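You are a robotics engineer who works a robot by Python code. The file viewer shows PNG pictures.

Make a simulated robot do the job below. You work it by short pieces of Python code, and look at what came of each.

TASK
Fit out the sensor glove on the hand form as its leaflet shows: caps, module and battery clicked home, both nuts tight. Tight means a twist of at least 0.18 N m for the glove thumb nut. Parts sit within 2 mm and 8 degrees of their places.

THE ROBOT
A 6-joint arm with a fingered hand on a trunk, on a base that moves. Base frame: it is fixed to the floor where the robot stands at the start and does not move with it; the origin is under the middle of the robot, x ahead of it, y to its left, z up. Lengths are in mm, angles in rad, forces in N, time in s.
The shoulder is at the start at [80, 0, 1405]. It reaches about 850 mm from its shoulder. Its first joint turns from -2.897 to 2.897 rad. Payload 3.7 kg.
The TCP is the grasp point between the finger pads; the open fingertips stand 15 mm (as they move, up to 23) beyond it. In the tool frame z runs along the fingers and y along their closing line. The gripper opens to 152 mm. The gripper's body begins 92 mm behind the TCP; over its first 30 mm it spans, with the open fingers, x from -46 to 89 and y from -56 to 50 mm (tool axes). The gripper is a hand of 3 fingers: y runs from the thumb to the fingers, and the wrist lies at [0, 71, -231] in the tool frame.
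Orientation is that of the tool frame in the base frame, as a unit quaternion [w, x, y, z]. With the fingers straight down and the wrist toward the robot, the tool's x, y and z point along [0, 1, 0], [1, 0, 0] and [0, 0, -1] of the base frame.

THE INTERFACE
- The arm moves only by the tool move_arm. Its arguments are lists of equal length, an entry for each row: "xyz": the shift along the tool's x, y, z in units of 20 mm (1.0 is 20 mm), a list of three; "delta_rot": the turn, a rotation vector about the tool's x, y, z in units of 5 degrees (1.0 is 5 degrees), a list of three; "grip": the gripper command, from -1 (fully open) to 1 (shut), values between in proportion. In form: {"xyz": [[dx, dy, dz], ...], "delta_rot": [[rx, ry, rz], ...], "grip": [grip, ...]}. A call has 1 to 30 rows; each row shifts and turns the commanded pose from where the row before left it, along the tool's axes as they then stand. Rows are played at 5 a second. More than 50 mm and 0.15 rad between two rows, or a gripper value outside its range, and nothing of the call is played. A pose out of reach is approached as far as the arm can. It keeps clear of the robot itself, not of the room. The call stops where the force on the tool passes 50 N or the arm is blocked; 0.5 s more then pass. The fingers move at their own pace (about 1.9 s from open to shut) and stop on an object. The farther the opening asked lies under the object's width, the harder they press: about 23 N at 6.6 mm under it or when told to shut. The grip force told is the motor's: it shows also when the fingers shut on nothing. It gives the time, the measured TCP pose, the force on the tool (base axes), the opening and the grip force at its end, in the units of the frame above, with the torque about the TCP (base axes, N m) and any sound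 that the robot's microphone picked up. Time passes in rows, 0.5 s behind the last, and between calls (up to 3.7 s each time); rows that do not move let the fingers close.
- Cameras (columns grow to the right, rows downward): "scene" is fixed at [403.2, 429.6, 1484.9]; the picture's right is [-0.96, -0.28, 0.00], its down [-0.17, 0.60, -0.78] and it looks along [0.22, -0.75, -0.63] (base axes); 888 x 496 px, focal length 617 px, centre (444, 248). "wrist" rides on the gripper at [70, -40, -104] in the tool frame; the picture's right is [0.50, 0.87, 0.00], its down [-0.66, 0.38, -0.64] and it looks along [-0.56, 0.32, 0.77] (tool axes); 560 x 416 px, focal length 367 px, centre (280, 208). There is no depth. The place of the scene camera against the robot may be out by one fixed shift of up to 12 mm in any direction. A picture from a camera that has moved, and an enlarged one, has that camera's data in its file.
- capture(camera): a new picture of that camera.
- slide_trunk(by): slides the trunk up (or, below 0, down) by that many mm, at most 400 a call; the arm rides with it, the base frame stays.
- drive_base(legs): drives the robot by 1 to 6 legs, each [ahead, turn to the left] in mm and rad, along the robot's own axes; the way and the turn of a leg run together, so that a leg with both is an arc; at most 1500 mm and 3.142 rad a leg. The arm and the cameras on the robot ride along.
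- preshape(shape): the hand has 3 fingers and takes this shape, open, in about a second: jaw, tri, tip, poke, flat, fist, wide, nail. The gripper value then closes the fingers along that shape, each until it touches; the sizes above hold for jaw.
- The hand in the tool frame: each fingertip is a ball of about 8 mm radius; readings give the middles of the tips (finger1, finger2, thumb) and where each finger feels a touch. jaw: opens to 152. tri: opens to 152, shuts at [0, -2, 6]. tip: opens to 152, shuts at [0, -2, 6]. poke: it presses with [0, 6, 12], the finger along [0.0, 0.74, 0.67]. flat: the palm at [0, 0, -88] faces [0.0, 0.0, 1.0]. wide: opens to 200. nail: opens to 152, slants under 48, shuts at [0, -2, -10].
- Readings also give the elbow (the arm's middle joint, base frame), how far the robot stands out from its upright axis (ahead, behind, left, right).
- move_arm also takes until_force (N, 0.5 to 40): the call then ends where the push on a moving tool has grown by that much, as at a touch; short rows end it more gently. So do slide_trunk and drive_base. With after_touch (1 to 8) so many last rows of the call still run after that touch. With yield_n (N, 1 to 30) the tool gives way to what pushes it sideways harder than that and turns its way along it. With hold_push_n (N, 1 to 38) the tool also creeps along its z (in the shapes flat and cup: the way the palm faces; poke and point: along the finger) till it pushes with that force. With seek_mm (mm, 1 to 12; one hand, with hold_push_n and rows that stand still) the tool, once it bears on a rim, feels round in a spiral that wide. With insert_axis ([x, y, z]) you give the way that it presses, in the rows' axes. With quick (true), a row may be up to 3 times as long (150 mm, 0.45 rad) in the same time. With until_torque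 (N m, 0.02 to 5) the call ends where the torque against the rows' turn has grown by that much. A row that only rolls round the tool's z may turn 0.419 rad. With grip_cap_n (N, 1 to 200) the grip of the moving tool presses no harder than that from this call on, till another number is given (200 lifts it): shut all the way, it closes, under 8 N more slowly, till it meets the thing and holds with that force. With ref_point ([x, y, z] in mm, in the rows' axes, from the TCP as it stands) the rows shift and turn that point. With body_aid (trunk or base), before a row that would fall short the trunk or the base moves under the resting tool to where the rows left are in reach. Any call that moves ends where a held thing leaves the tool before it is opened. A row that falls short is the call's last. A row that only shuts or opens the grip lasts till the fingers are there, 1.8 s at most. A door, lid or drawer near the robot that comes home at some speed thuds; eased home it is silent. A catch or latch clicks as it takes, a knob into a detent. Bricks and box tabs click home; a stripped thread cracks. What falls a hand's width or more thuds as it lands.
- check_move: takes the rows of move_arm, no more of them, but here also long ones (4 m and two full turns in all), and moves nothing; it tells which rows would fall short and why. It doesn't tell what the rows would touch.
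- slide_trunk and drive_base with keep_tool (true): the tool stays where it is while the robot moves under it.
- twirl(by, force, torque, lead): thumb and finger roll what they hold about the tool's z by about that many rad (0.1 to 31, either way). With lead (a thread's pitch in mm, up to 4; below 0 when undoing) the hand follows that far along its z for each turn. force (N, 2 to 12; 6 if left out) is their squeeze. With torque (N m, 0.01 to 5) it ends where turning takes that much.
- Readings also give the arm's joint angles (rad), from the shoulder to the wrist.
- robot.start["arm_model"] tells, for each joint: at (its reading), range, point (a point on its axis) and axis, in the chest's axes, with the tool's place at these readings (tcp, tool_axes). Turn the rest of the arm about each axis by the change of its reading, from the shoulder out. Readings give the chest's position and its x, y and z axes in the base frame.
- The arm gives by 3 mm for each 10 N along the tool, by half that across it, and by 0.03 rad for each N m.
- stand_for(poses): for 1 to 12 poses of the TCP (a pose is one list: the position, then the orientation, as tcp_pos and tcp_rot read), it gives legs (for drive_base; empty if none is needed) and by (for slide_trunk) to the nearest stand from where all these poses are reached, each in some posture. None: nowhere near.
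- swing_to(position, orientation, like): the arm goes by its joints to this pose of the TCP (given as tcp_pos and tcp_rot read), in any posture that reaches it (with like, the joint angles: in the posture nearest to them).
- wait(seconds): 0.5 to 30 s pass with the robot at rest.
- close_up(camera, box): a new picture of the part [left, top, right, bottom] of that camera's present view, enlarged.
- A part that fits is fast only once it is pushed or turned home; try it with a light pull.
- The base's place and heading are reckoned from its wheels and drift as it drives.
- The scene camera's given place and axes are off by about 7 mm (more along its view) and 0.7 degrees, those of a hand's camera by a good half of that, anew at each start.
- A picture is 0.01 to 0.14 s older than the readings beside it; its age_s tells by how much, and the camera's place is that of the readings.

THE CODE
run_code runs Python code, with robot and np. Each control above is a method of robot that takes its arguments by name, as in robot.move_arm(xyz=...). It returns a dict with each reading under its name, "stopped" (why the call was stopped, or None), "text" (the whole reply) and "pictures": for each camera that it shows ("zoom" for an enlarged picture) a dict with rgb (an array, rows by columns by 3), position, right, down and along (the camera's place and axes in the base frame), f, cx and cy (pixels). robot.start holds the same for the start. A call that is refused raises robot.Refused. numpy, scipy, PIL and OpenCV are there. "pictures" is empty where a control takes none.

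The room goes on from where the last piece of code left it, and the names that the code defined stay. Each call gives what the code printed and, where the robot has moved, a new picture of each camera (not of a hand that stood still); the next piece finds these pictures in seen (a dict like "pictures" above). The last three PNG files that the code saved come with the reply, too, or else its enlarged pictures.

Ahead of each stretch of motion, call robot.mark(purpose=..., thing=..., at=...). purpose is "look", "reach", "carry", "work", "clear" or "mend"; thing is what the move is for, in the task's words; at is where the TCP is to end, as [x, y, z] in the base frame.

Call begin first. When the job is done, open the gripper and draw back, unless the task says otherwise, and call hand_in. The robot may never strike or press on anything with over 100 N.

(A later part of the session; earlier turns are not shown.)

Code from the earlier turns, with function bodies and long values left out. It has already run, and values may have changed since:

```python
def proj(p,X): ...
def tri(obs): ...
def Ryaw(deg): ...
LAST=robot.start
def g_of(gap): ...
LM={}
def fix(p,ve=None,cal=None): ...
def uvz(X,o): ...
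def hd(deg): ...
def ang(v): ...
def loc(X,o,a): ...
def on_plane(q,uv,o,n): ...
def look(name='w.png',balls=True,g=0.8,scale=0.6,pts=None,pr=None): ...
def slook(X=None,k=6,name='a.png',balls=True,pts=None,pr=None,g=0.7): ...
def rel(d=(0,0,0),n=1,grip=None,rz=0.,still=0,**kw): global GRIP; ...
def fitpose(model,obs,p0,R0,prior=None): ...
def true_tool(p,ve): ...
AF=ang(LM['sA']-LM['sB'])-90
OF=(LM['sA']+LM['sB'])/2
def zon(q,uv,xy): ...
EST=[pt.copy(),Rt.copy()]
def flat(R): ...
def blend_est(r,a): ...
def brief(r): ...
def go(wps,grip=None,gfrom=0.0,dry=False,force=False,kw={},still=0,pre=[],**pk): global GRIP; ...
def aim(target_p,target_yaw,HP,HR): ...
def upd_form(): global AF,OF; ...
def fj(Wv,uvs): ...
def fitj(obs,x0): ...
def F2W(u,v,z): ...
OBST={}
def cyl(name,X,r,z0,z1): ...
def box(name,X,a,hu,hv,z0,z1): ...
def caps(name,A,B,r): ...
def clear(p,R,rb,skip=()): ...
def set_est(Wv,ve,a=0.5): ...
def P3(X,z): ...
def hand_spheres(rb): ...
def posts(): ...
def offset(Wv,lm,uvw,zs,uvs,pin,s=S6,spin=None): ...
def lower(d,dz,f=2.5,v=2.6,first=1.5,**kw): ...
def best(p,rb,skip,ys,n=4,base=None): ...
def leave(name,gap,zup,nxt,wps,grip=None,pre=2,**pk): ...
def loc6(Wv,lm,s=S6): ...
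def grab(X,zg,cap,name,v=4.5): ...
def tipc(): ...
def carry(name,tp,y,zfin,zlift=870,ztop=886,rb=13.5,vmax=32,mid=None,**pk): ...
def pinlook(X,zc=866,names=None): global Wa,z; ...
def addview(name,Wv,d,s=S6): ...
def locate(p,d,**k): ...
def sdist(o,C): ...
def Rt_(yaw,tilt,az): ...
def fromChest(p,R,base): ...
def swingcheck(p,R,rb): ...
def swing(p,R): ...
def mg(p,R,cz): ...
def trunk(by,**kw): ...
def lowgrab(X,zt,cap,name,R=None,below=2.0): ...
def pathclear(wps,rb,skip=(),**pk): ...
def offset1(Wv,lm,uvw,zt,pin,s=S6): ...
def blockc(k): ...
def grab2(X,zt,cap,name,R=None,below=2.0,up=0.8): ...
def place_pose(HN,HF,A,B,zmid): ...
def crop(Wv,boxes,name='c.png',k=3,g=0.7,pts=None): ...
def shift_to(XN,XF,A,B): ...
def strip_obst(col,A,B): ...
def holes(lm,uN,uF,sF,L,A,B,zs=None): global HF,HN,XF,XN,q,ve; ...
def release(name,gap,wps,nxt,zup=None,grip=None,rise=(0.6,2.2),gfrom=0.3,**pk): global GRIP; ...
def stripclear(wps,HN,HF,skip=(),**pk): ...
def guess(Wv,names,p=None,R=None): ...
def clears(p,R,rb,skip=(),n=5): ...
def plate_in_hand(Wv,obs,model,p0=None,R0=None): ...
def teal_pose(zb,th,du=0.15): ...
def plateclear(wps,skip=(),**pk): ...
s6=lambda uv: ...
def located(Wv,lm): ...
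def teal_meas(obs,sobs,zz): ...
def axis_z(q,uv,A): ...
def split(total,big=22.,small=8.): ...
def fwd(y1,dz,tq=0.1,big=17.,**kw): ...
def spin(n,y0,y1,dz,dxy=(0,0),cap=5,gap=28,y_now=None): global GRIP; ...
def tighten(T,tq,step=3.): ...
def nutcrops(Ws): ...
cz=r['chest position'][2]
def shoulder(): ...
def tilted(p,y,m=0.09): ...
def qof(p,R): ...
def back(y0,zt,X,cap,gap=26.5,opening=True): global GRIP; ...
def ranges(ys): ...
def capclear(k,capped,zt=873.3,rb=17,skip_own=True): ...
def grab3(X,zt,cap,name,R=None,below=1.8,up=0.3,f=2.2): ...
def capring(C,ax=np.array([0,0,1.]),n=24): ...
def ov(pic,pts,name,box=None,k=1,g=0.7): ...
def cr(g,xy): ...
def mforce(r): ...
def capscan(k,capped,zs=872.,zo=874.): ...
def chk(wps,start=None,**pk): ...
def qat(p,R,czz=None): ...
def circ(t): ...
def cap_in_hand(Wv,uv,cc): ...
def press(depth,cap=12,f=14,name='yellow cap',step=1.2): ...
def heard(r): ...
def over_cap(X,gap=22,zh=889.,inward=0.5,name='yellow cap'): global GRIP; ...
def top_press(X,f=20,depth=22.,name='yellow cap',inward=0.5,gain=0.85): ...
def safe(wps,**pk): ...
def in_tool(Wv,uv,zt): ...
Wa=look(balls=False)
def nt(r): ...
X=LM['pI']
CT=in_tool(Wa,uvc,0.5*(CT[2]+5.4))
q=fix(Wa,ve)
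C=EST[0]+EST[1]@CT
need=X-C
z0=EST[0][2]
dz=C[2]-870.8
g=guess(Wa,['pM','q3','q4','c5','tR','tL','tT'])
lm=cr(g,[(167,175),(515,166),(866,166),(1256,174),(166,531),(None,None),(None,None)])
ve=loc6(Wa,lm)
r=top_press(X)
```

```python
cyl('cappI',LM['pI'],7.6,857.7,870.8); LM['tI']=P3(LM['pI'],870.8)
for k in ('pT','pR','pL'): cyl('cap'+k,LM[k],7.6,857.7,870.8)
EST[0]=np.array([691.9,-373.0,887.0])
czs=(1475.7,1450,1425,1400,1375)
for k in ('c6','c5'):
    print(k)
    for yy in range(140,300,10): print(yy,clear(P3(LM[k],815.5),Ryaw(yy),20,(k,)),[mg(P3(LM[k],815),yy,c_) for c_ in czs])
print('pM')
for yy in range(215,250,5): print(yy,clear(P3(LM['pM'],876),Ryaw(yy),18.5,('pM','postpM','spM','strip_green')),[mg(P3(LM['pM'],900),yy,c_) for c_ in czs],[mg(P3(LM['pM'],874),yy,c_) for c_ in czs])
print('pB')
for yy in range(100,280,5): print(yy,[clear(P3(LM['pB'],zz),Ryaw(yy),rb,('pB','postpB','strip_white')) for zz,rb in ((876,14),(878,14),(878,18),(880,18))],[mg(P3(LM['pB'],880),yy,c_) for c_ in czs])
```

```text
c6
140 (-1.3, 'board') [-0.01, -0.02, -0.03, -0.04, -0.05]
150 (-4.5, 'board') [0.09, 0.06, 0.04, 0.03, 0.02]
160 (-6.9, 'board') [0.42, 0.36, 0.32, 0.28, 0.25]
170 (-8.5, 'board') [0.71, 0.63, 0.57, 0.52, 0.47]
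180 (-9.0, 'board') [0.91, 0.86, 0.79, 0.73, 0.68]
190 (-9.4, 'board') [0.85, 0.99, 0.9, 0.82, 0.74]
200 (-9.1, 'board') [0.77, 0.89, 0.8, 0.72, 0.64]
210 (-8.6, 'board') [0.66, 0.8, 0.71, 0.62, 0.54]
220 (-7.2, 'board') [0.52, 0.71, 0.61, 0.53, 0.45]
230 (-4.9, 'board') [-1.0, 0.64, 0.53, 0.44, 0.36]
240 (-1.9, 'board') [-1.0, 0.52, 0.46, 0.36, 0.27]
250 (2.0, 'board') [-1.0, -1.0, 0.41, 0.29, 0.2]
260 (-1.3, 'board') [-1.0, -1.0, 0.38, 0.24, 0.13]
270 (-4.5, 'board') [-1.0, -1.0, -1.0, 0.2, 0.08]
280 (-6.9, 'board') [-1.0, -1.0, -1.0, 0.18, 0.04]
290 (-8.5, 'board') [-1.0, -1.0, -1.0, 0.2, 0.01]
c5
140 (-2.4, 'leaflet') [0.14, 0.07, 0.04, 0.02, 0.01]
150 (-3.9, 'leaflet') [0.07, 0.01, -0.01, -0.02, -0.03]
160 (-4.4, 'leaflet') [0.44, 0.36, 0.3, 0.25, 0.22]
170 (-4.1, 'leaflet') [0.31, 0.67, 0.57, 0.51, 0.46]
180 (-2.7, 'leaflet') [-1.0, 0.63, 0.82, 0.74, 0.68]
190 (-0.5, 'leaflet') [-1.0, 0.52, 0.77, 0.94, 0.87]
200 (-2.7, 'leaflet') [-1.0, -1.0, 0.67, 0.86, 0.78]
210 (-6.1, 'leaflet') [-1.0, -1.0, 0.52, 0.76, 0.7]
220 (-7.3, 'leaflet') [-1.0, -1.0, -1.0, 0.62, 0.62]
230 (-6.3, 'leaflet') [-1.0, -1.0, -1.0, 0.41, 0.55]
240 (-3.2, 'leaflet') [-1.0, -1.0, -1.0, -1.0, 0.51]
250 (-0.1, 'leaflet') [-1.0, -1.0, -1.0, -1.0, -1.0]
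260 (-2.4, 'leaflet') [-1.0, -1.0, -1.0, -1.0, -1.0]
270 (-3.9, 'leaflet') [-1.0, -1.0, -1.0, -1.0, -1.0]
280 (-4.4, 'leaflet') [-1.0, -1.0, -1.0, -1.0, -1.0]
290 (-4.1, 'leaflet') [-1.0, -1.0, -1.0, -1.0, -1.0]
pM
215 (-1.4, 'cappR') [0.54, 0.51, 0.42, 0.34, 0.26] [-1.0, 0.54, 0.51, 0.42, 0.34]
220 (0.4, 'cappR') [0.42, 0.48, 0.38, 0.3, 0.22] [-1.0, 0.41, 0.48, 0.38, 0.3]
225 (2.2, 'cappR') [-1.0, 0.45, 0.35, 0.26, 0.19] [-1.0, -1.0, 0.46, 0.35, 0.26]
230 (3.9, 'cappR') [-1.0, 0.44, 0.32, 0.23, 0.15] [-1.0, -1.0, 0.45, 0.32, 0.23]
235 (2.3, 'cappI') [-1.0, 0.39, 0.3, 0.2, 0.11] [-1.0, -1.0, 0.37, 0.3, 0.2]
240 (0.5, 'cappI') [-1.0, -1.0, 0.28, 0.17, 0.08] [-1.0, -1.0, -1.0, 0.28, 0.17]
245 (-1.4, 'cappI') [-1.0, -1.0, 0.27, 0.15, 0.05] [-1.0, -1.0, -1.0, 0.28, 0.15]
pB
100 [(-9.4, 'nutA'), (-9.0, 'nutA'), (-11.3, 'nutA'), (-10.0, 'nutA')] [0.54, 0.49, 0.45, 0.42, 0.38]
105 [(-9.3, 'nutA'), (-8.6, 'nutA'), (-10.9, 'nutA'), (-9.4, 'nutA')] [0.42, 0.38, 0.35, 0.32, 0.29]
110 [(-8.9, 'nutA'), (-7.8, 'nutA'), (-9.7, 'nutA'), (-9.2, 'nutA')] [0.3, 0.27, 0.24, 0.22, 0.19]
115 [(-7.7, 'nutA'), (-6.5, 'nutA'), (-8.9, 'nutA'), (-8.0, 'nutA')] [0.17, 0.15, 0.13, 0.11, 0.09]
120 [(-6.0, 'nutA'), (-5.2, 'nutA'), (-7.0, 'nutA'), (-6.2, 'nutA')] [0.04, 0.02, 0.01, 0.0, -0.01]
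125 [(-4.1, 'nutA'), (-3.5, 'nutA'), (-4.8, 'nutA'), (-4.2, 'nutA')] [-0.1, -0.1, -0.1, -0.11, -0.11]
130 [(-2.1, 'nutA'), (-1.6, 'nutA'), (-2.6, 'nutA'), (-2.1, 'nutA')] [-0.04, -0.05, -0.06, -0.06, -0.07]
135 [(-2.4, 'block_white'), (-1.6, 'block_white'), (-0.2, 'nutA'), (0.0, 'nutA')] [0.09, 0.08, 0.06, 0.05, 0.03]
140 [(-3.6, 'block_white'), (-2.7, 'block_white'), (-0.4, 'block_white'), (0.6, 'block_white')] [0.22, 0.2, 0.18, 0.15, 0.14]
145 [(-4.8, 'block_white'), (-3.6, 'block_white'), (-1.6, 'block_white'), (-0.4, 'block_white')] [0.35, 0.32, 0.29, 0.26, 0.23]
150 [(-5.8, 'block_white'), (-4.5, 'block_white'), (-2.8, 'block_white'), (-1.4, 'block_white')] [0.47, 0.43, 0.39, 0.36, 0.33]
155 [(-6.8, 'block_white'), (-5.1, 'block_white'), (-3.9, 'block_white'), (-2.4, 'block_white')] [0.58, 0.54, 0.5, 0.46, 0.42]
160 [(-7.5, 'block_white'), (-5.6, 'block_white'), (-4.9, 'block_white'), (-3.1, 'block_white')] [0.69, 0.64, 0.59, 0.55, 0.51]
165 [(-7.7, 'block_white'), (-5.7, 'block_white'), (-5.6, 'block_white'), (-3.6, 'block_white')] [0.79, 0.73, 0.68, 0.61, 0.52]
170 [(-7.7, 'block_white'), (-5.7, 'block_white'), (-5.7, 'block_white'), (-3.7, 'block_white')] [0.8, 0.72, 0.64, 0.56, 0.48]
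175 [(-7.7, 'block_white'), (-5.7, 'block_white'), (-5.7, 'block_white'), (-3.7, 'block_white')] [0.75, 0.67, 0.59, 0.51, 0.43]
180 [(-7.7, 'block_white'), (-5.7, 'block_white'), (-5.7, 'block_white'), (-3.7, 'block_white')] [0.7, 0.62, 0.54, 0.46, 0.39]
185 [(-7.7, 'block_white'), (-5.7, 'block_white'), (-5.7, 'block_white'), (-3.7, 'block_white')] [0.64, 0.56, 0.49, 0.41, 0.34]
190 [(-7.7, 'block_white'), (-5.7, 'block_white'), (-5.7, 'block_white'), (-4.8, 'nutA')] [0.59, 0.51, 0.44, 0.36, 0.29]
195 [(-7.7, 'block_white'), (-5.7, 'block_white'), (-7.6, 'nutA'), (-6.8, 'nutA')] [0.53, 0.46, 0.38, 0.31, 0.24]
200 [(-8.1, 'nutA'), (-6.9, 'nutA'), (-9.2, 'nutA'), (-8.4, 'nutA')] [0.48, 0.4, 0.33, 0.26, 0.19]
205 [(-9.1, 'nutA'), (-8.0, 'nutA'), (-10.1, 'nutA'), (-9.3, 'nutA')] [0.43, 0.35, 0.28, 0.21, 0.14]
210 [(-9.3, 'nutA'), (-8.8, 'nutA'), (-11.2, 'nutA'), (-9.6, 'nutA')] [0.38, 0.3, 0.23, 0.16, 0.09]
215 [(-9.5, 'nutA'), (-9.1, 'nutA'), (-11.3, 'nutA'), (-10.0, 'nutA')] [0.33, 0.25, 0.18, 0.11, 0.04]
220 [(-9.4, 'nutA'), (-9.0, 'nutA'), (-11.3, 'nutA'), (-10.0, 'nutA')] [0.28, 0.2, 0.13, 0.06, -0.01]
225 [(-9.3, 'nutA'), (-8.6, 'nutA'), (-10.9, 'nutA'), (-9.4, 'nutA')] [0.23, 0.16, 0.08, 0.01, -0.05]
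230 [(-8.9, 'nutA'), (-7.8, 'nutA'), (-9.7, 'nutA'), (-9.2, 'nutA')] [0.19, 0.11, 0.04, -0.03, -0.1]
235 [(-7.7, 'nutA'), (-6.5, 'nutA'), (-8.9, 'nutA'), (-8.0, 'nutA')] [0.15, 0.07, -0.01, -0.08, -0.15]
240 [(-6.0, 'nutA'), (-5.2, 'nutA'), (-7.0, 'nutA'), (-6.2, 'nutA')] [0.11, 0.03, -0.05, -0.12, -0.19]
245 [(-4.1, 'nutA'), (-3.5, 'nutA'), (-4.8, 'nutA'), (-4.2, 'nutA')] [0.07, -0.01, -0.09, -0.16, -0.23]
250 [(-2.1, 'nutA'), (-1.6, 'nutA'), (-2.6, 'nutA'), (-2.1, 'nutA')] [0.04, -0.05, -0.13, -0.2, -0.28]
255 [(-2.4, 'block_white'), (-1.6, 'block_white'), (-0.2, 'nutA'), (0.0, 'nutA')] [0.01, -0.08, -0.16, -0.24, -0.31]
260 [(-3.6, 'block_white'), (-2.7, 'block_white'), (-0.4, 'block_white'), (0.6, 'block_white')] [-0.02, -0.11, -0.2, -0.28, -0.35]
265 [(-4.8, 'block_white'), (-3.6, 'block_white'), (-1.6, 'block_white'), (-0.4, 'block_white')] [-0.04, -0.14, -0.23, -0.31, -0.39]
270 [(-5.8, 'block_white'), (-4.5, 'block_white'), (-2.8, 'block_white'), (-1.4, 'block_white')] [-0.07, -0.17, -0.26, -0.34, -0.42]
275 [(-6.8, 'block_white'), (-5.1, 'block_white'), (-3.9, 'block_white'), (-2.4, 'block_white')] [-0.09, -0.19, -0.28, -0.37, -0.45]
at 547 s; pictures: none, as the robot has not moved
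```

```python
print(OBST['leaflet'],OBST['board']); print(loc(LM['c5'],OF,AF),loc(LM['c6'],OF,AF))
def who(p,R,rb,k):
    S=hand_spheres(rb); C=S[:,:3]@R.T+p; d=sdist(OBST[k],C)-S[:,3]; i=np.argsort(d)[:1]; return [(round(d[j],1),np.round(S[j]).tolist()) for j in i]
for tilt in (0,2,4):
    for yy in (185,190,195,200,205):
        R_=Rt_(yy,tilt,161); print(tilt,yy,who(P3(LM['c5'],815.8)+1.0*hd(161),R_,19,'leaflet'),mg(P3(LM['c5'],815),R_,1420))
```

```text
('leaf',) ('box', array([ 582.71, -348.18]), np.float64(-19.256935834405596), 142.5, 83.4, 800, 810.7)
[167.12 130.92 810.8 ] [102.93 131.92 810.8 ]
0 185 [(np.float64(0.0), [0.0, -35.0, -7.0, 10.0])] 0.84
0 190 [(np.float64(1.2), [0.0, -35.0, -7.0, 10.0])] 0.81
0 195 [(np.float64(0.8), [72.0, -42.0, -112.0, 24.0])] 0.76
0 200 [(np.float64(-1.7), [72.0, -42.0, -112.0, 24.0])] 0.71
0 205 [(np.float64(-3.6), [72.0, -42.0, -112.0, 24.0])] 0.65
2 185 [(np.float64(0.8), [0.0, -35.0, -7.0, 10.0])] 0.89
2 190 [(np.float64(1.9), [0.0, -35.0, -7.0, 10.0])] 0.85
2 195 [(np.float64(3.3), [0.0, -35.0, -7.0, 10.0])] 0.81
2 200 [(np.float64(3.1), [72.0, -42.0, -112.0, 24.0])] 0.77
2 205 [(np.float64(1.2), [72.0, -42.0, -112.0, 24.0])] 0.71
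4 185 [(np.float64(1.6), [0.0, -35.0, -7.0, 10.0])] 0.92
4 190 [(np.float64(2.7), [0.0, -35.0, -7.0, 10.0])] 0.89
4 195 [(np.float64(4.0), [0.0, -35.0, -7.0, 10.0])] 0.85
4 200 [(np.float64(5.2), [0.0, -25.0, 6.0, 10.0])] 0.81
4 205 [(np.float64(6.0), [72.0, -42.0, -112.0, 24.0])] 0.77
at 547 s; pictures: none, as the robot has not moved
```

```python
X=LM['c6']; y_=250; Hh=P3(X+0.8*hd(70.8),886)
wps=[(P3(EST[0]+[2,6,0],903),176),(P3(Hh+[-6,-22,0],901),228),(Hh,y_)]
print(pathclear(wps,20,skip=('c6','cappI')), mg(Hh,y_,cz), [clear(P3(Hh,zz),Ryaw(y_),19.5,('c6',)) for zz in (870,850,830,815.5)])
if safe(wps):
    robot.mark(purpose='reach',thing='yellow cap',at=[float(X[0]),float(X[1]),815.5])
    r=go(wps,grip=g_of(22),gfrom=0.2,vmax=40)
    if r is not None and not r['stopped']:
        print(LAST['chest position'],LAST['tcp_pos'])
        r=trunk(-55); cz=r['chest position'][2]
        Wa=look(balls=False); z=slook(balls=False,X=P3(X,815)); g=guess(Wa,['c6','c5','bc1','bc2','tT','tI','pB','bd1','pM']); print(g)
```

```text
(17.0, 'cappR', 1) 0.31 [(25.6, 'cappT'), (16.6, 'cappT'), (8.9, 'cappT'), (2.9, 'board')]
rows 12 min margin 0.32 at 11 max jump 0.11 q_end [ 0.67  0.53  0.    0.85  0.63 -1.69  1.11]
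t 550.3 p [722.8, -278.1, 884.1] yaw -110.0 F [0.3, 0.6, 0.3] M [0.0, 0.02, 0.04] gap 21.7 ff 0.1 tips [[16.5, 10.3, 6.5], [-17.2, 10.1, 5.5], [-0.2, -18.9, 6.2]]
   read-est [ 0.39  1.77 -1.87] [-0.1  -0.07 -0.09]
[298.5, -18.0, 1477.1] [722.8, -278.1, 884.1]
t 551.5 p [723.5, -280.1, 829.3] yaw -110.2 F [0.1, -0.2, -0.3] M [0.02, -0.01, 0.0] gap 21.7 ff 0.0 tips [[16.5, 10.3, 6.5], [-17.2, 10.1, 5.5], [-0.2, -18.9, 6.2]]
   read-est [ 0.62  0.33 -0.85] [ 0.05  0.07 -0.11]
[298.6, -17.0, 1422.4]
{'c6': (503, 306), 'c5': (686, 45), 'bc1': (311, 192), 'bc2': (455, -170), 'tT': (540, 723), 'tI': (912, 657), 'pB': (517, 792), 'bd1': (290, 721), 'pM': (1032, 632)}
at 552 s; pictures: scene, wrist, w.png, a.png
```

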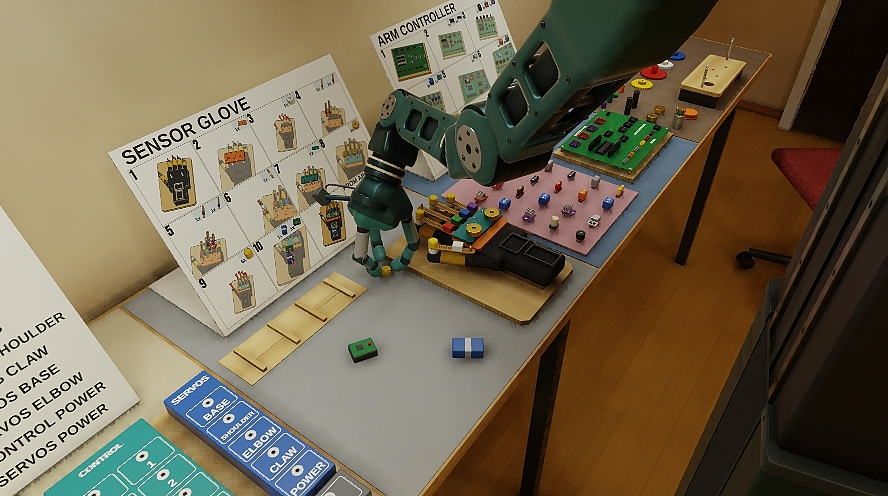

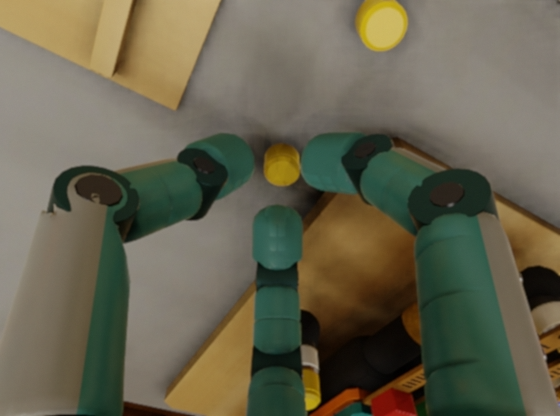

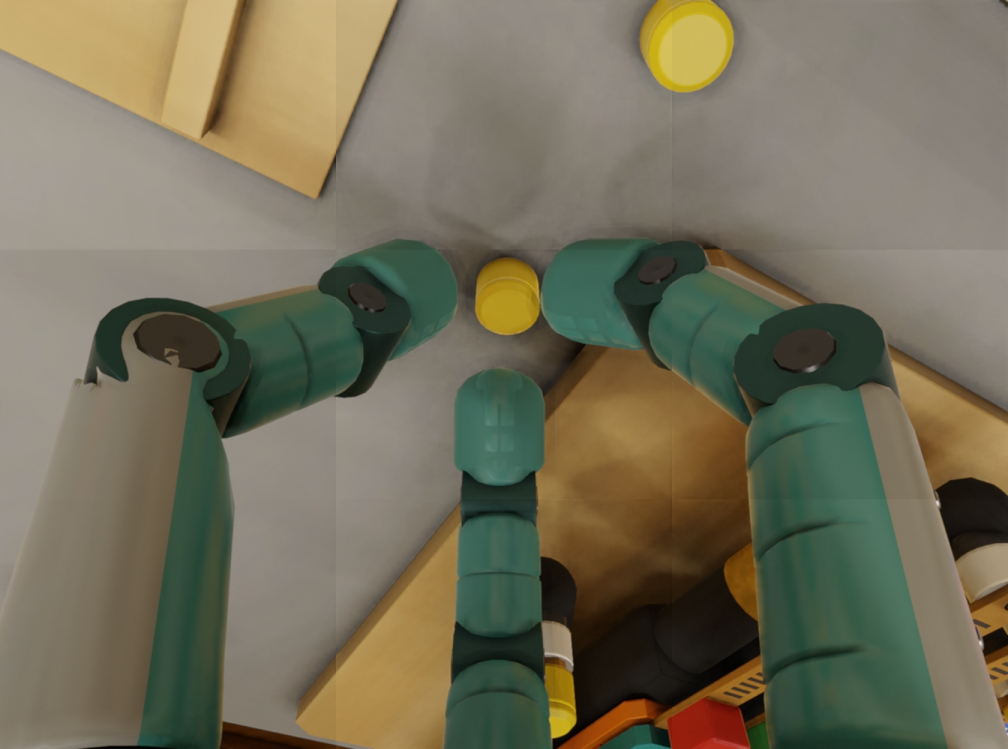

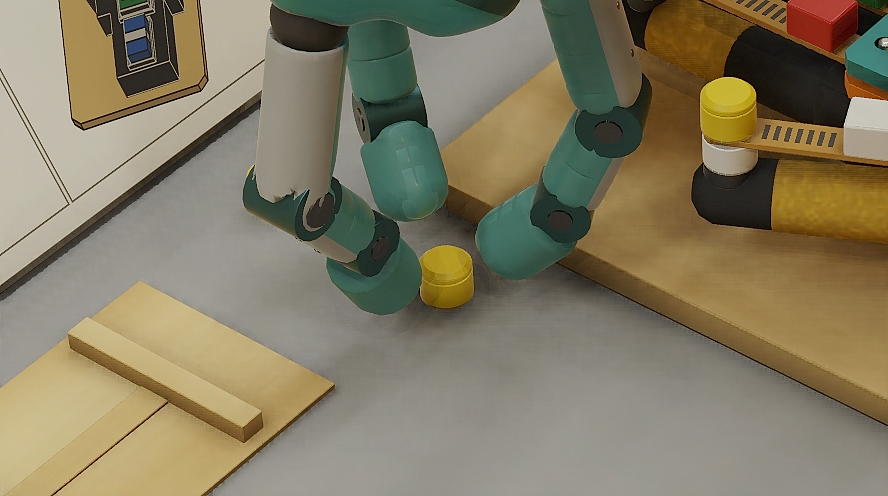

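```python
g={'c6':(507,311),'c5':(690,49),'bc1':(317,197),'bd1':(296,725)}; crop(Wa,list(g.values()))
```

```text
at 552 s; pictures: c.png
```

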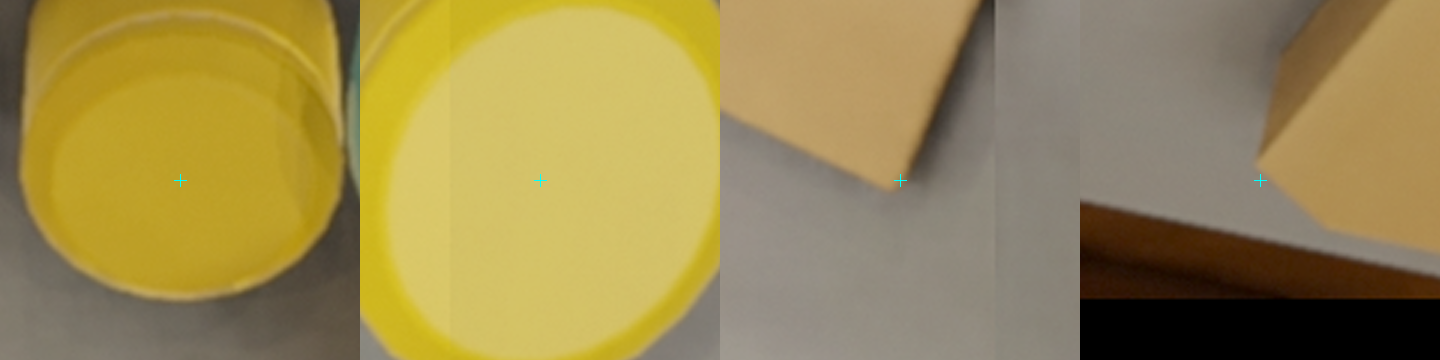

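```python
lm=cr(g,[(182,185),(555,184),(894,190),(1257,163)]); ve=loc6(Wa,lm)
ct=in_tool(Wa,lm['c6'],EST[0][2]-810.8); print(ct,(LM['c6']-EST[0])@EST[1])
dlt=EST[1]@[ct[0]-0.0,ct[1]-1.2,0]; Xg=EST[0]+0.85*dlt
print(dlt,clear(P3(Xg,815.5),Ryaw(y_),19.3,('c6',)))
ok=grab3(Xg,815.2,6,'yellow cap',R=Ryaw(y_),below=2.2); print(ok)
Wa=look(balls=False); crop(Wa,[(500,343)])
```

```text
locate worst px 1.7
tool [ 723.95 -277.77  828.62] yaw -110.35 [-0.3   0.01] | est was [-0.57 -1.27  1.38] -110.07 [ 0.01 -0.03]
[-0.19  2.85 17.82] [-0.08  3.04 17.82]
[-0.75 -1.48  0.  ] (3.8, 'board')
t 553.8 p [722.2, -280.7, 815.5] yaw -110.2 F [0.6, -0.4, 0.2] M [-0.03, 0.0, 0.0] gap 22.1 ff 0.1 tips [[16.5, 10.3, 6.5], [-17.2, 10.1, 5.5], [-0.2, -18.9, 6.2]]
   > a touch in row 7; it went on from row 8
z 816.0394751125027 None
t 555.0 p [722.3, -280.9, 815.5] yaw -110.2 F [0.8, -0.3, -0.5] M [-0.02, 0.04, -0.01] gap 11.5 ff 6.2 tips [[12.0, 7.2, 5.7], [-12.2, 6.8, 5.9], [0.6, -13.0, 6.5]]
   > mean force: [-0.15, -0.08, 0.13]
   > touch: [[7.1, 4.2, 5.6], [-7.1, 3.9, 6.0], [-0.9, -6.4, 5.7]]
True
at 555 s; pictures: scene, wrist, w.png, c.png
```

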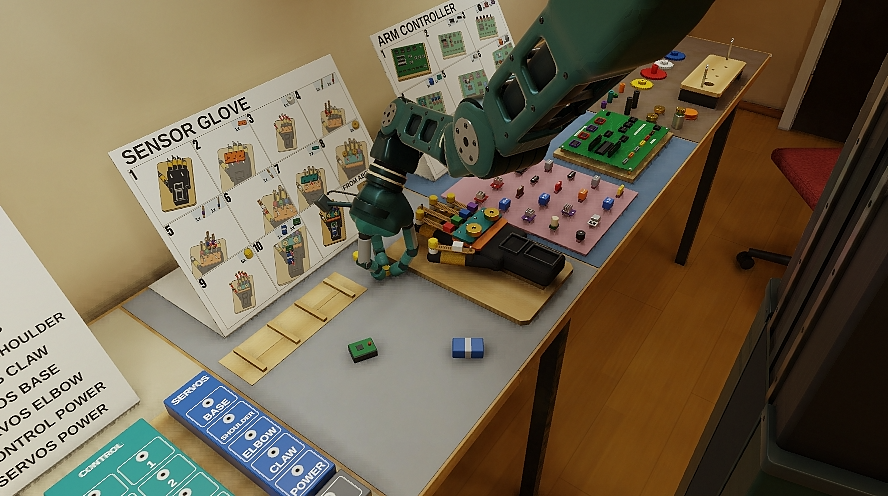

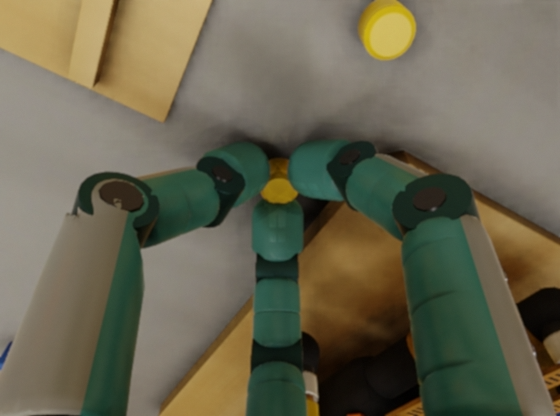

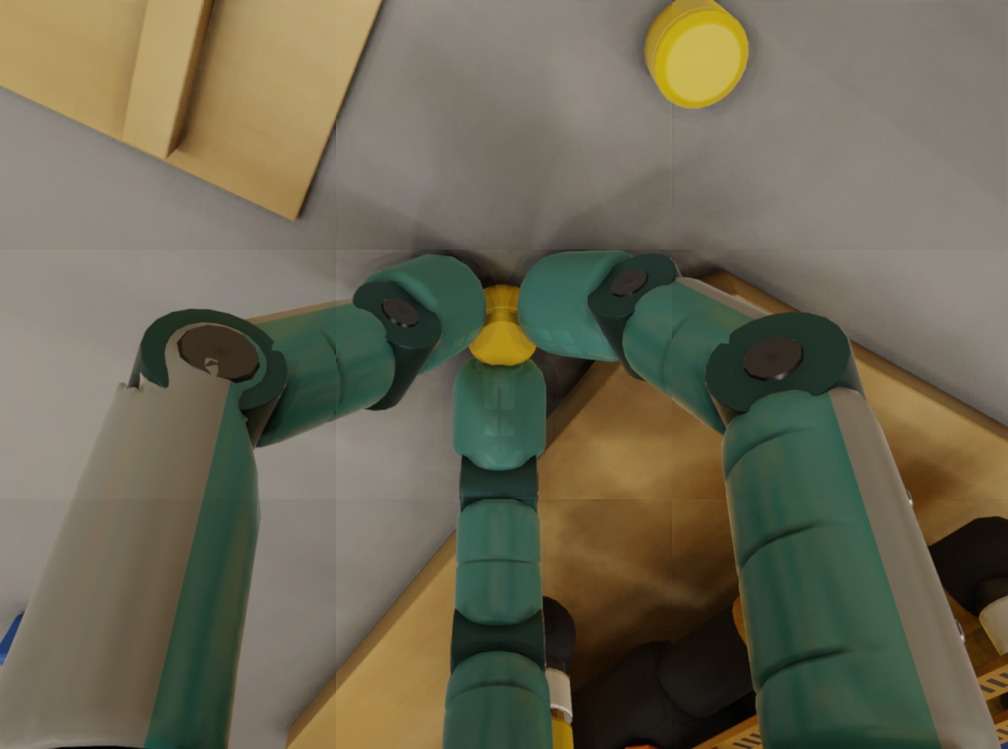

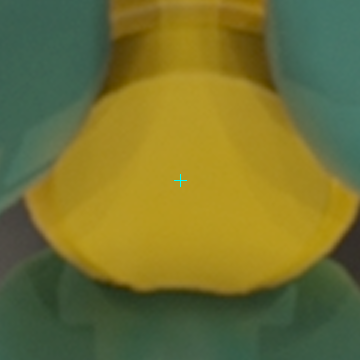

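```python
OBST.pop('c6',None); X=LM['pM']; uvc=(502.6,343.4)
CT=cap_in_hand(Wa,uvc,circ(LAST['fingertips'])+[0.4,0.8]); print(CT); CT=in_tool(Wa,uvc,0.5*(CT[2]+5.0)); print(CT)
gap0=LAST['finger_gap']
robot.mark(purpose='carry',thing='yellow cap',at=[float(X[0]),float(X[1]),876.])
p=EST[0].copy()
r=go([(p+[0,0,6],EST[1]),(p+[0,0,26],EST[1])],vmax=10)
y_=230; Rr=Ryaw(y_); H=P3(X,0)-P3(Rr@CT,0)
wps=[(P3([719,-305,0],900),243),(P3(H,902),y_),(P3(H,887.5),y_)]
print(pathclear(wps,15,skip=('pM','postpM')),LAST['finger_gap']-gap0,nt(LAST))
if nt(LAST)==3 and abs(LAST['finger_gap']-gap0)<1.2 and safe(wps):
    r=go(wps,vmax=30)
    pinlook(X,868); g=guess(Wa,['tI','tR','tL','q1','q2','q3','q4','sA','sB','tT','pB','c5','bc1']); print(g)
```

```text
[0.32 1.3  4.27]
[0.08 1.44 4.64]
rows 5 min margin 0.27 at 4 max jump 0.06 q_end [ 0.67  0.51  0.    0.92  0.63 -1.74  1.15]
t 556.3 p [722.6, -280.9, 843.3] yaw -110.1 F [-0.2, -0.9, -0.1] M [0.01, -0.01, -0.01] gap 11.5 ff 6.1 tips [[12.4, 6.5, 6.4], [-12.2, 6.8, 5.9], [0.6, -13.0, 6.5]]
   > touch: [[6.5, 3.3, 5.6], [-5.6, 3.7, 6.0], [-0.9, -6.9, 6.5]]
   read-est [-0.56 -1.24  1.48] [-0.02 -0.09 -0.15]
(7.8, 'cappI', 43) 0.0 3
rows 8 min margin 0.15 at 2 max jump 0.12 q_end [ 0.89  0.73  0.    0.7   0.66 -1.65  1.25]
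t 558.4 p [697.9, -400.5, 888.1] yaw -129.5 F [-0.3, 0.2, -0.3] M [0.03, 0.0, 0.02] gap 11.6 ff 6.0 tips [[12.4, 6.5, 6.4], [-12.2, 6.8, 5.9], [0.6, -13.0, 6.5]]
   > touch: [[7.1, 3.9, 6.9], [-5.4, 4.3, 6.2], [-0.4, -7.7, 6.0]]
   read-est [ 0.37 -2.49  0.17] [-0.03 -0.37  0.44]
{'tI': (389, 346), 'tR': (593, 350), 'tL': (662, 425), 'q1': (373, 536), 'q2': (447, 542), 'q3': (519, 549), 'q4': (590, 556), 'sA': (397, 597), 'sB': (554, 612), 'tT': (205, 498), 'pB': (303, 595), 'c5': (28, -80), 'bc1': (-66, 142)}
at 558 s; pictures: scene, wrist, w.png, a.png
```

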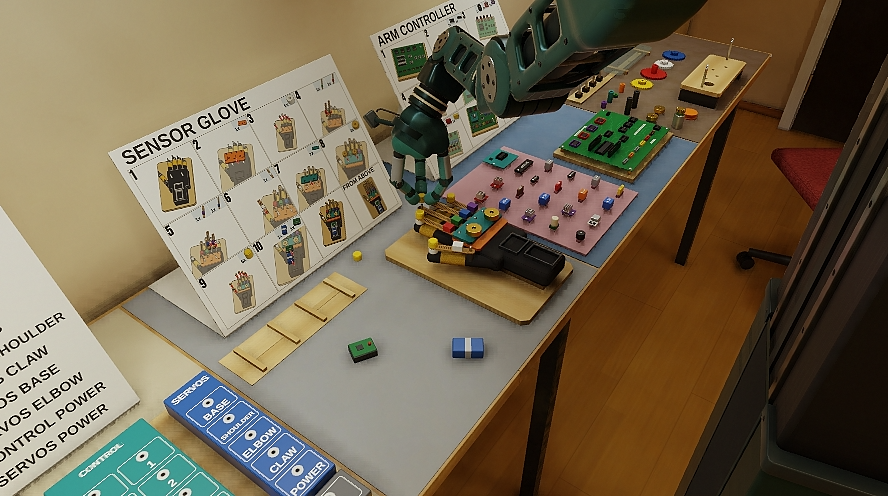

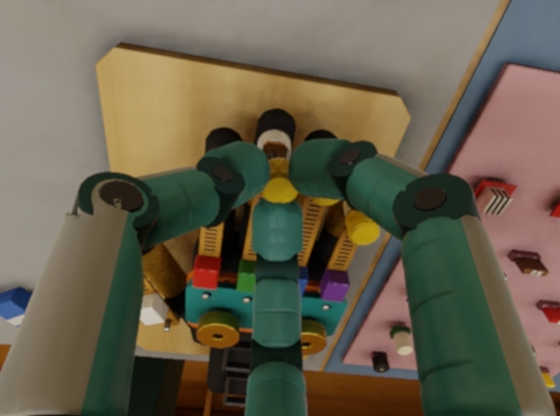

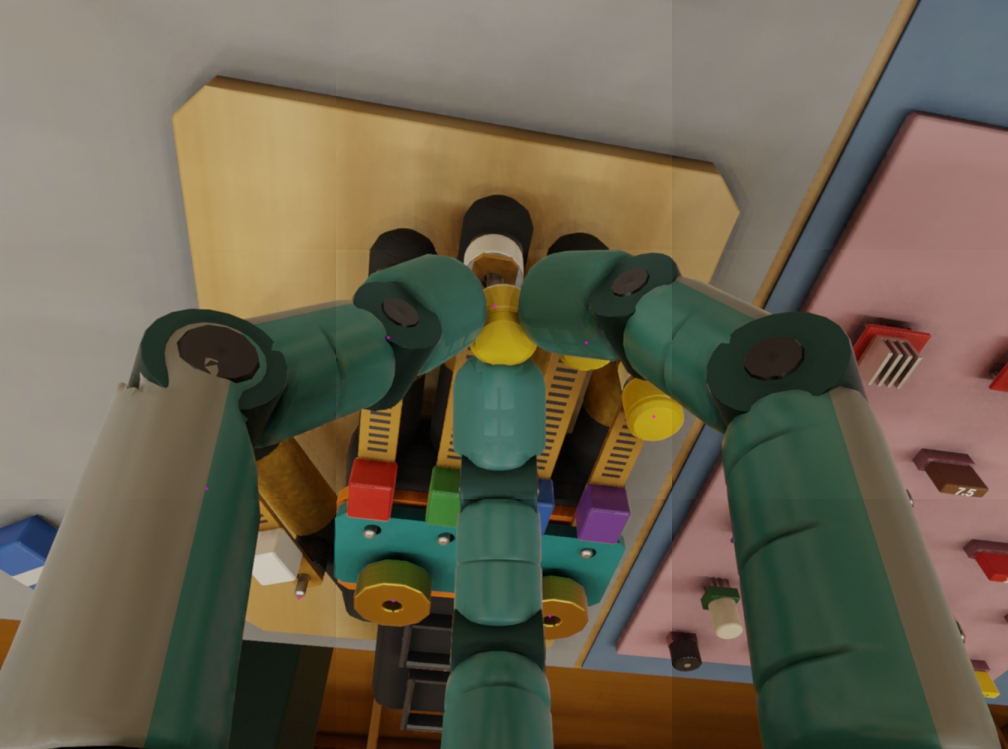

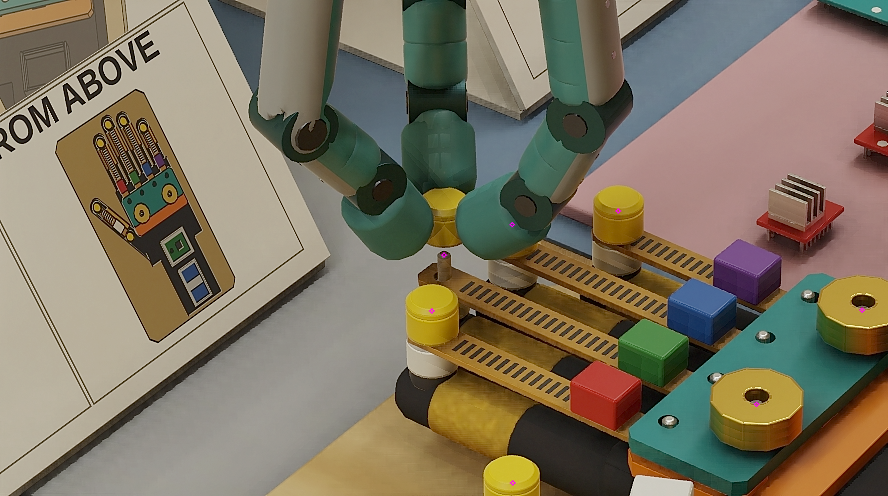

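```python
g={'tL':(656,421),'q1':(370,534),'q2':(444,540),'q4':(587,554),'pB':(300,593)}; crop(Wa,list(g.values())+[uvc,(502,285)])
ov(fix(z),[X],'d.png',box=(380,160,540,320),k=5);
```

```text
at 558 s; pictures: c.png, d.png
```

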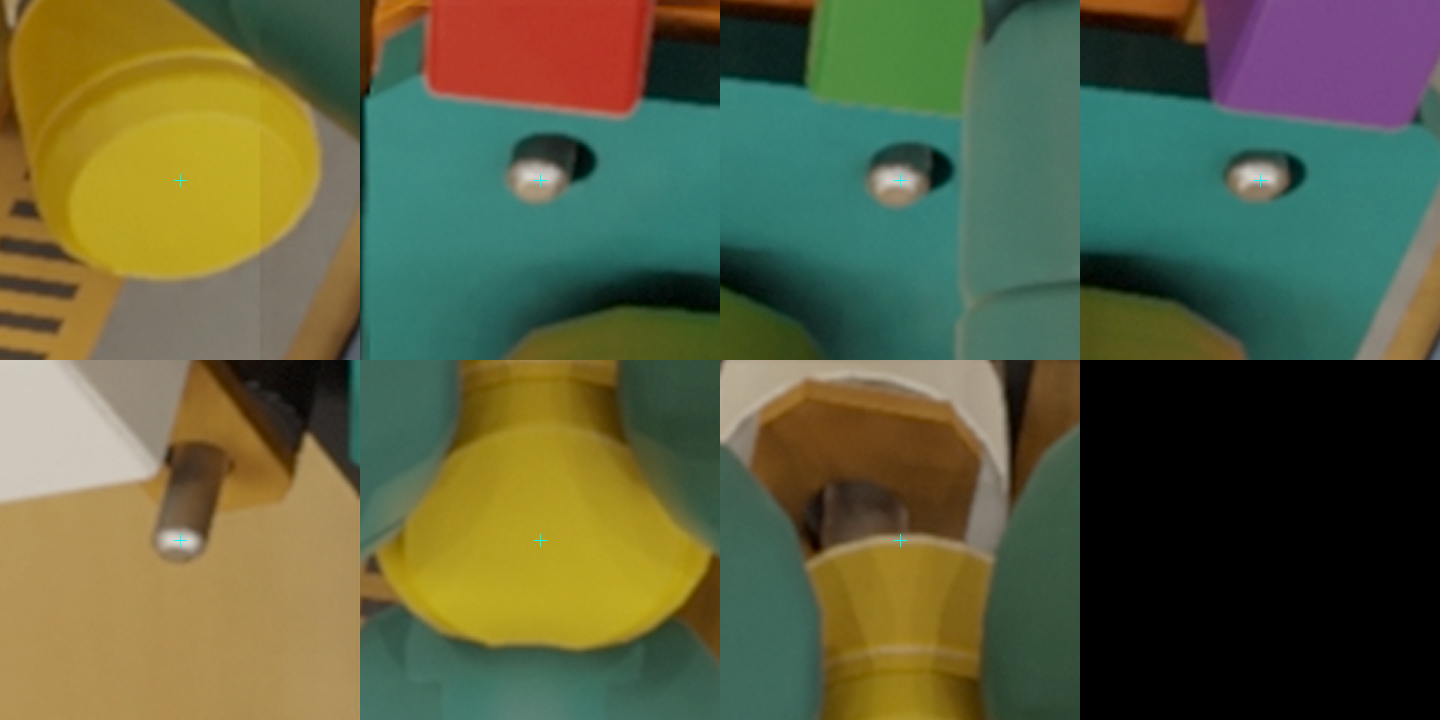

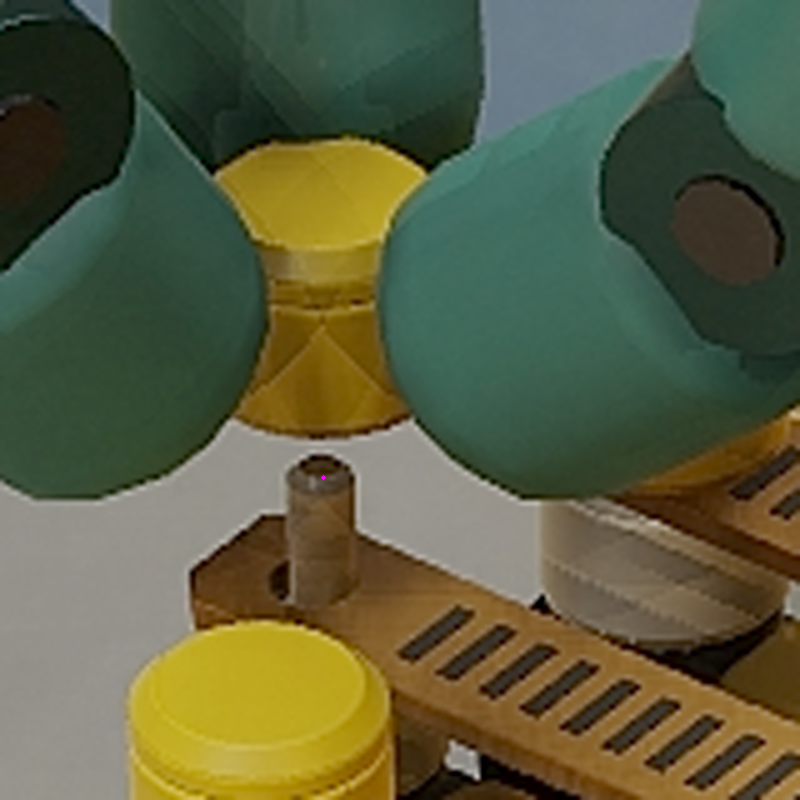

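```python
lm=cr(g,[(180,194),(538,182),(898,186),(1257,183),(179,545)]); ve=loc6(Wa,lm); q=fix(Wa,ve)
C=EST[0]+EST[1]@CT; print('cap top',C,'need',X-C)
zf=fix(z); o_=np.array(proj(zf,X))-[380+320/5-0.4,160+467/5-0.4]
C2,e=tri([(q,s6((503.2,342.6))),(zf,np.array([380+322/5-0.4,160+194/5-0.4])+o_)]); print(o_,C2,e,X-C2)
for dd in (0,1): print([clear(P3(X,876)-P3(EST[1]@CT,0),Ryaw(yy),rb,('pM','postpM','spM','strip_green')) for yy in (228,230,232) for rb in ((14,18.5)[dd],)])
```

```text
locate worst px 0.5
tool [ 698.61 -399.91  888.56] yaw -129.78 [ 0.31 -0.04] | est was [-0.17  1.25 -0.99] -129.82 [ 0.15 -0.01]
cap top [ 697.77 -401.07  883.92] need [ -0.34   2.25 -18.34]
[0.54 2.01] [ 697.56 -401.08  883.18] [np.float64(0.13697976431636374), np.float64(0.1369797643161657)] [ -0.14   2.25 -17.61]
[(3.5, 'cappR'), (3.8, 'cappI'), (3.2, 'cappI')]
[(4.1, 'cappR'), (4.3, 'cappI'), (3.6, 'cappI')]
at 558 s; pictures: none, as the robot has not moved
```

```python
need=X-(C+C2)/2; z0=EST[0][2]; dz=883.5-870.8
r=lower(P3(need,0)*0.92,dz,f=2.5,v=2.8,first=2.0); print('down',z0-EST[0][2],'of',dz,r['stopped'])
if z0-EST[0][2]>dz-2.5:
    r=over_cap(X,gap=20.5,inward=0.0)
pinlook(X,868); g=guess(Wa,['tL','q1','q2','q4','pB']); crop(Wa,list(g.values())+[(497.4,280)])
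```

```text
rows 5 min margin 0.36 at 0 max jump 0.03 q_end [ 0.89  0.75  0.    0.6   0.66 -1.59  1.2 ]
t 559.9 p [698.8, -398.5, 882.0] yaw -130.1 F [0.4, -1.1, 0.1] M [-0.03, 0.0, -0.01] gap 11.8 ff 6.0 tips [[12.4, 6.5, 6.4], [-12.2, 6.8, 5.9], [0.6, -13.0, 6.5]]
   > touch: [[6.8, 3.9, 6.4], [-6.8, 3.2, 6.2], [-1.2, -6.4, 5.0]]
   > stopped in row 5: the force on the tool changed by as much as was asked; the commanded pose now lies on the row's line, as far along as the tool got
   read-est [ 0.9  -0.13  0.  ] [-0.03 -0.09 -0.31]
down 6.814080906305094 of 12.700000000000045 stopped in row 5: the force on the tool changed by as much as was asked; the commanded pose now lies on the row's line, as far along as the tool got
at 560 s; pictures: scene, wrist, w.png, a.png, c.png
```

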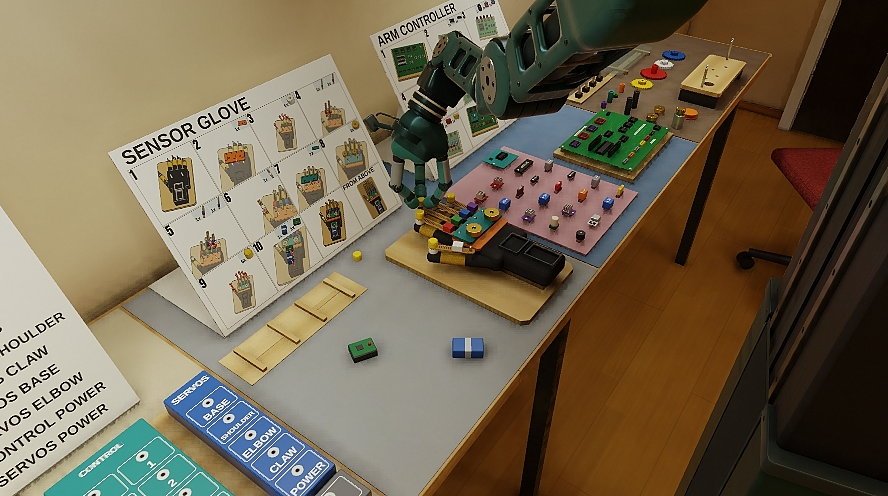

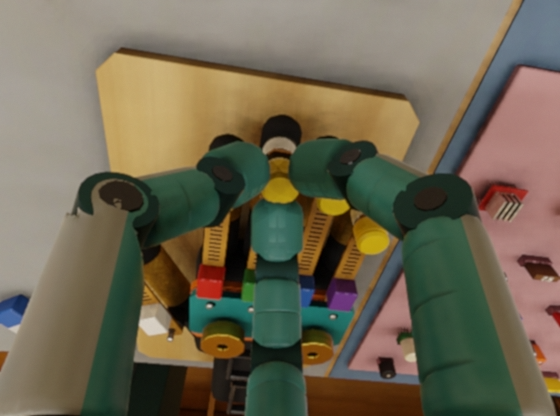

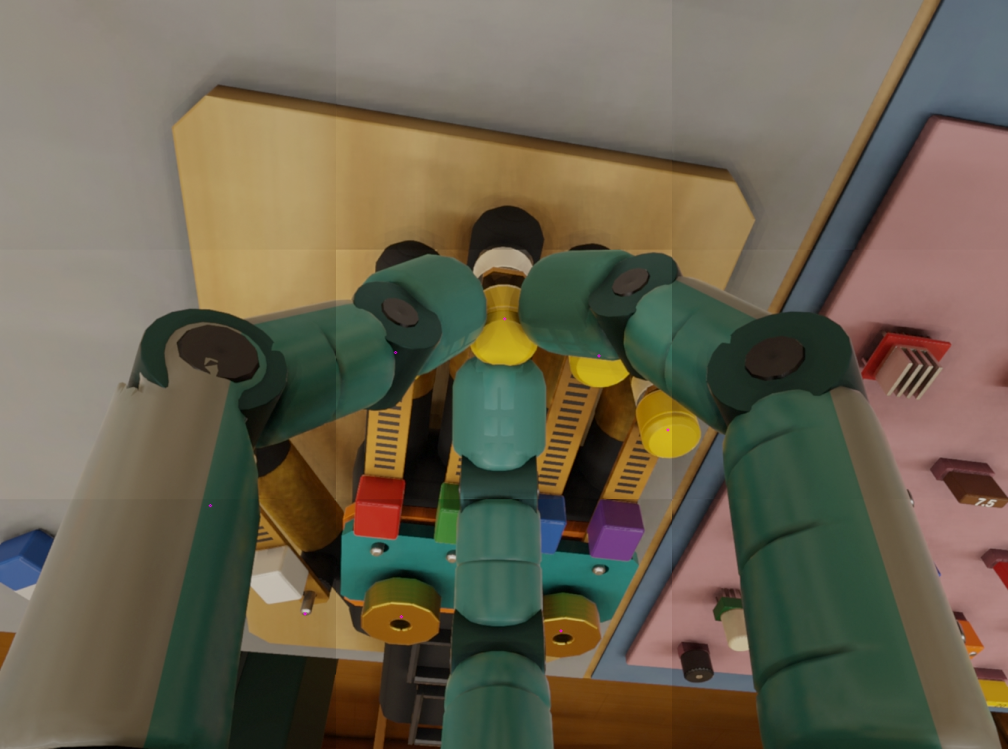

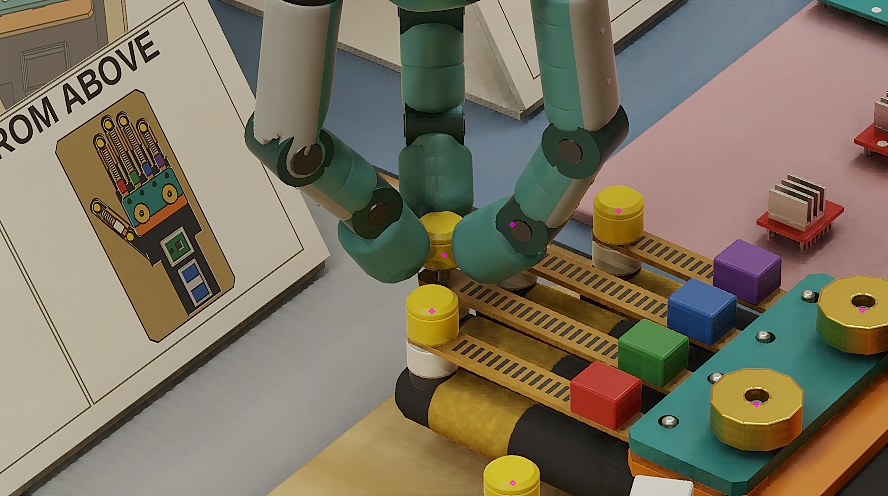

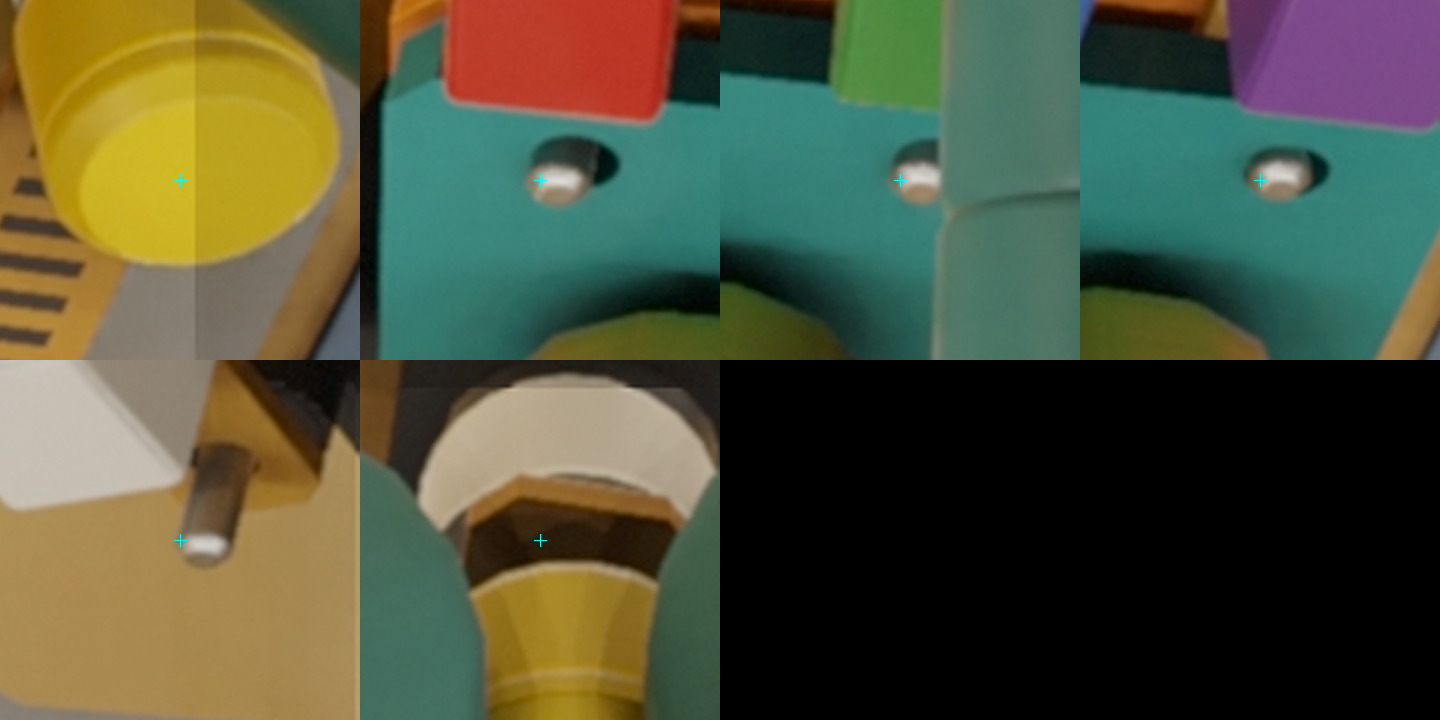

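```python
lm=cr(g,[(196,181),(560,186),(921,184),(1279,182),(205,550)]); ve=loc6(Wa,lm); q=fix(Wa,ve)
C=EST[0]+EST[1]@CT; print('cap top',C,'need',X-C)
ov(fix(z),[X],'d.png',box=(380,160,540,320),k=5); crop(Wa,[uvc])
```

```text
locate worst px 0.7
tool [ 699.23 -397.31  881.91] yaw -130.19 [ 0.24 -0.11] | est was [-0.75 -0.55 -0.17] -129.83 [ 0.24 -0.03]
cap top [ 698.39 -398.47  877.27] need [ -0.96  -0.36 -11.7 ]
at 560 s; pictures: d.png, c.png
```

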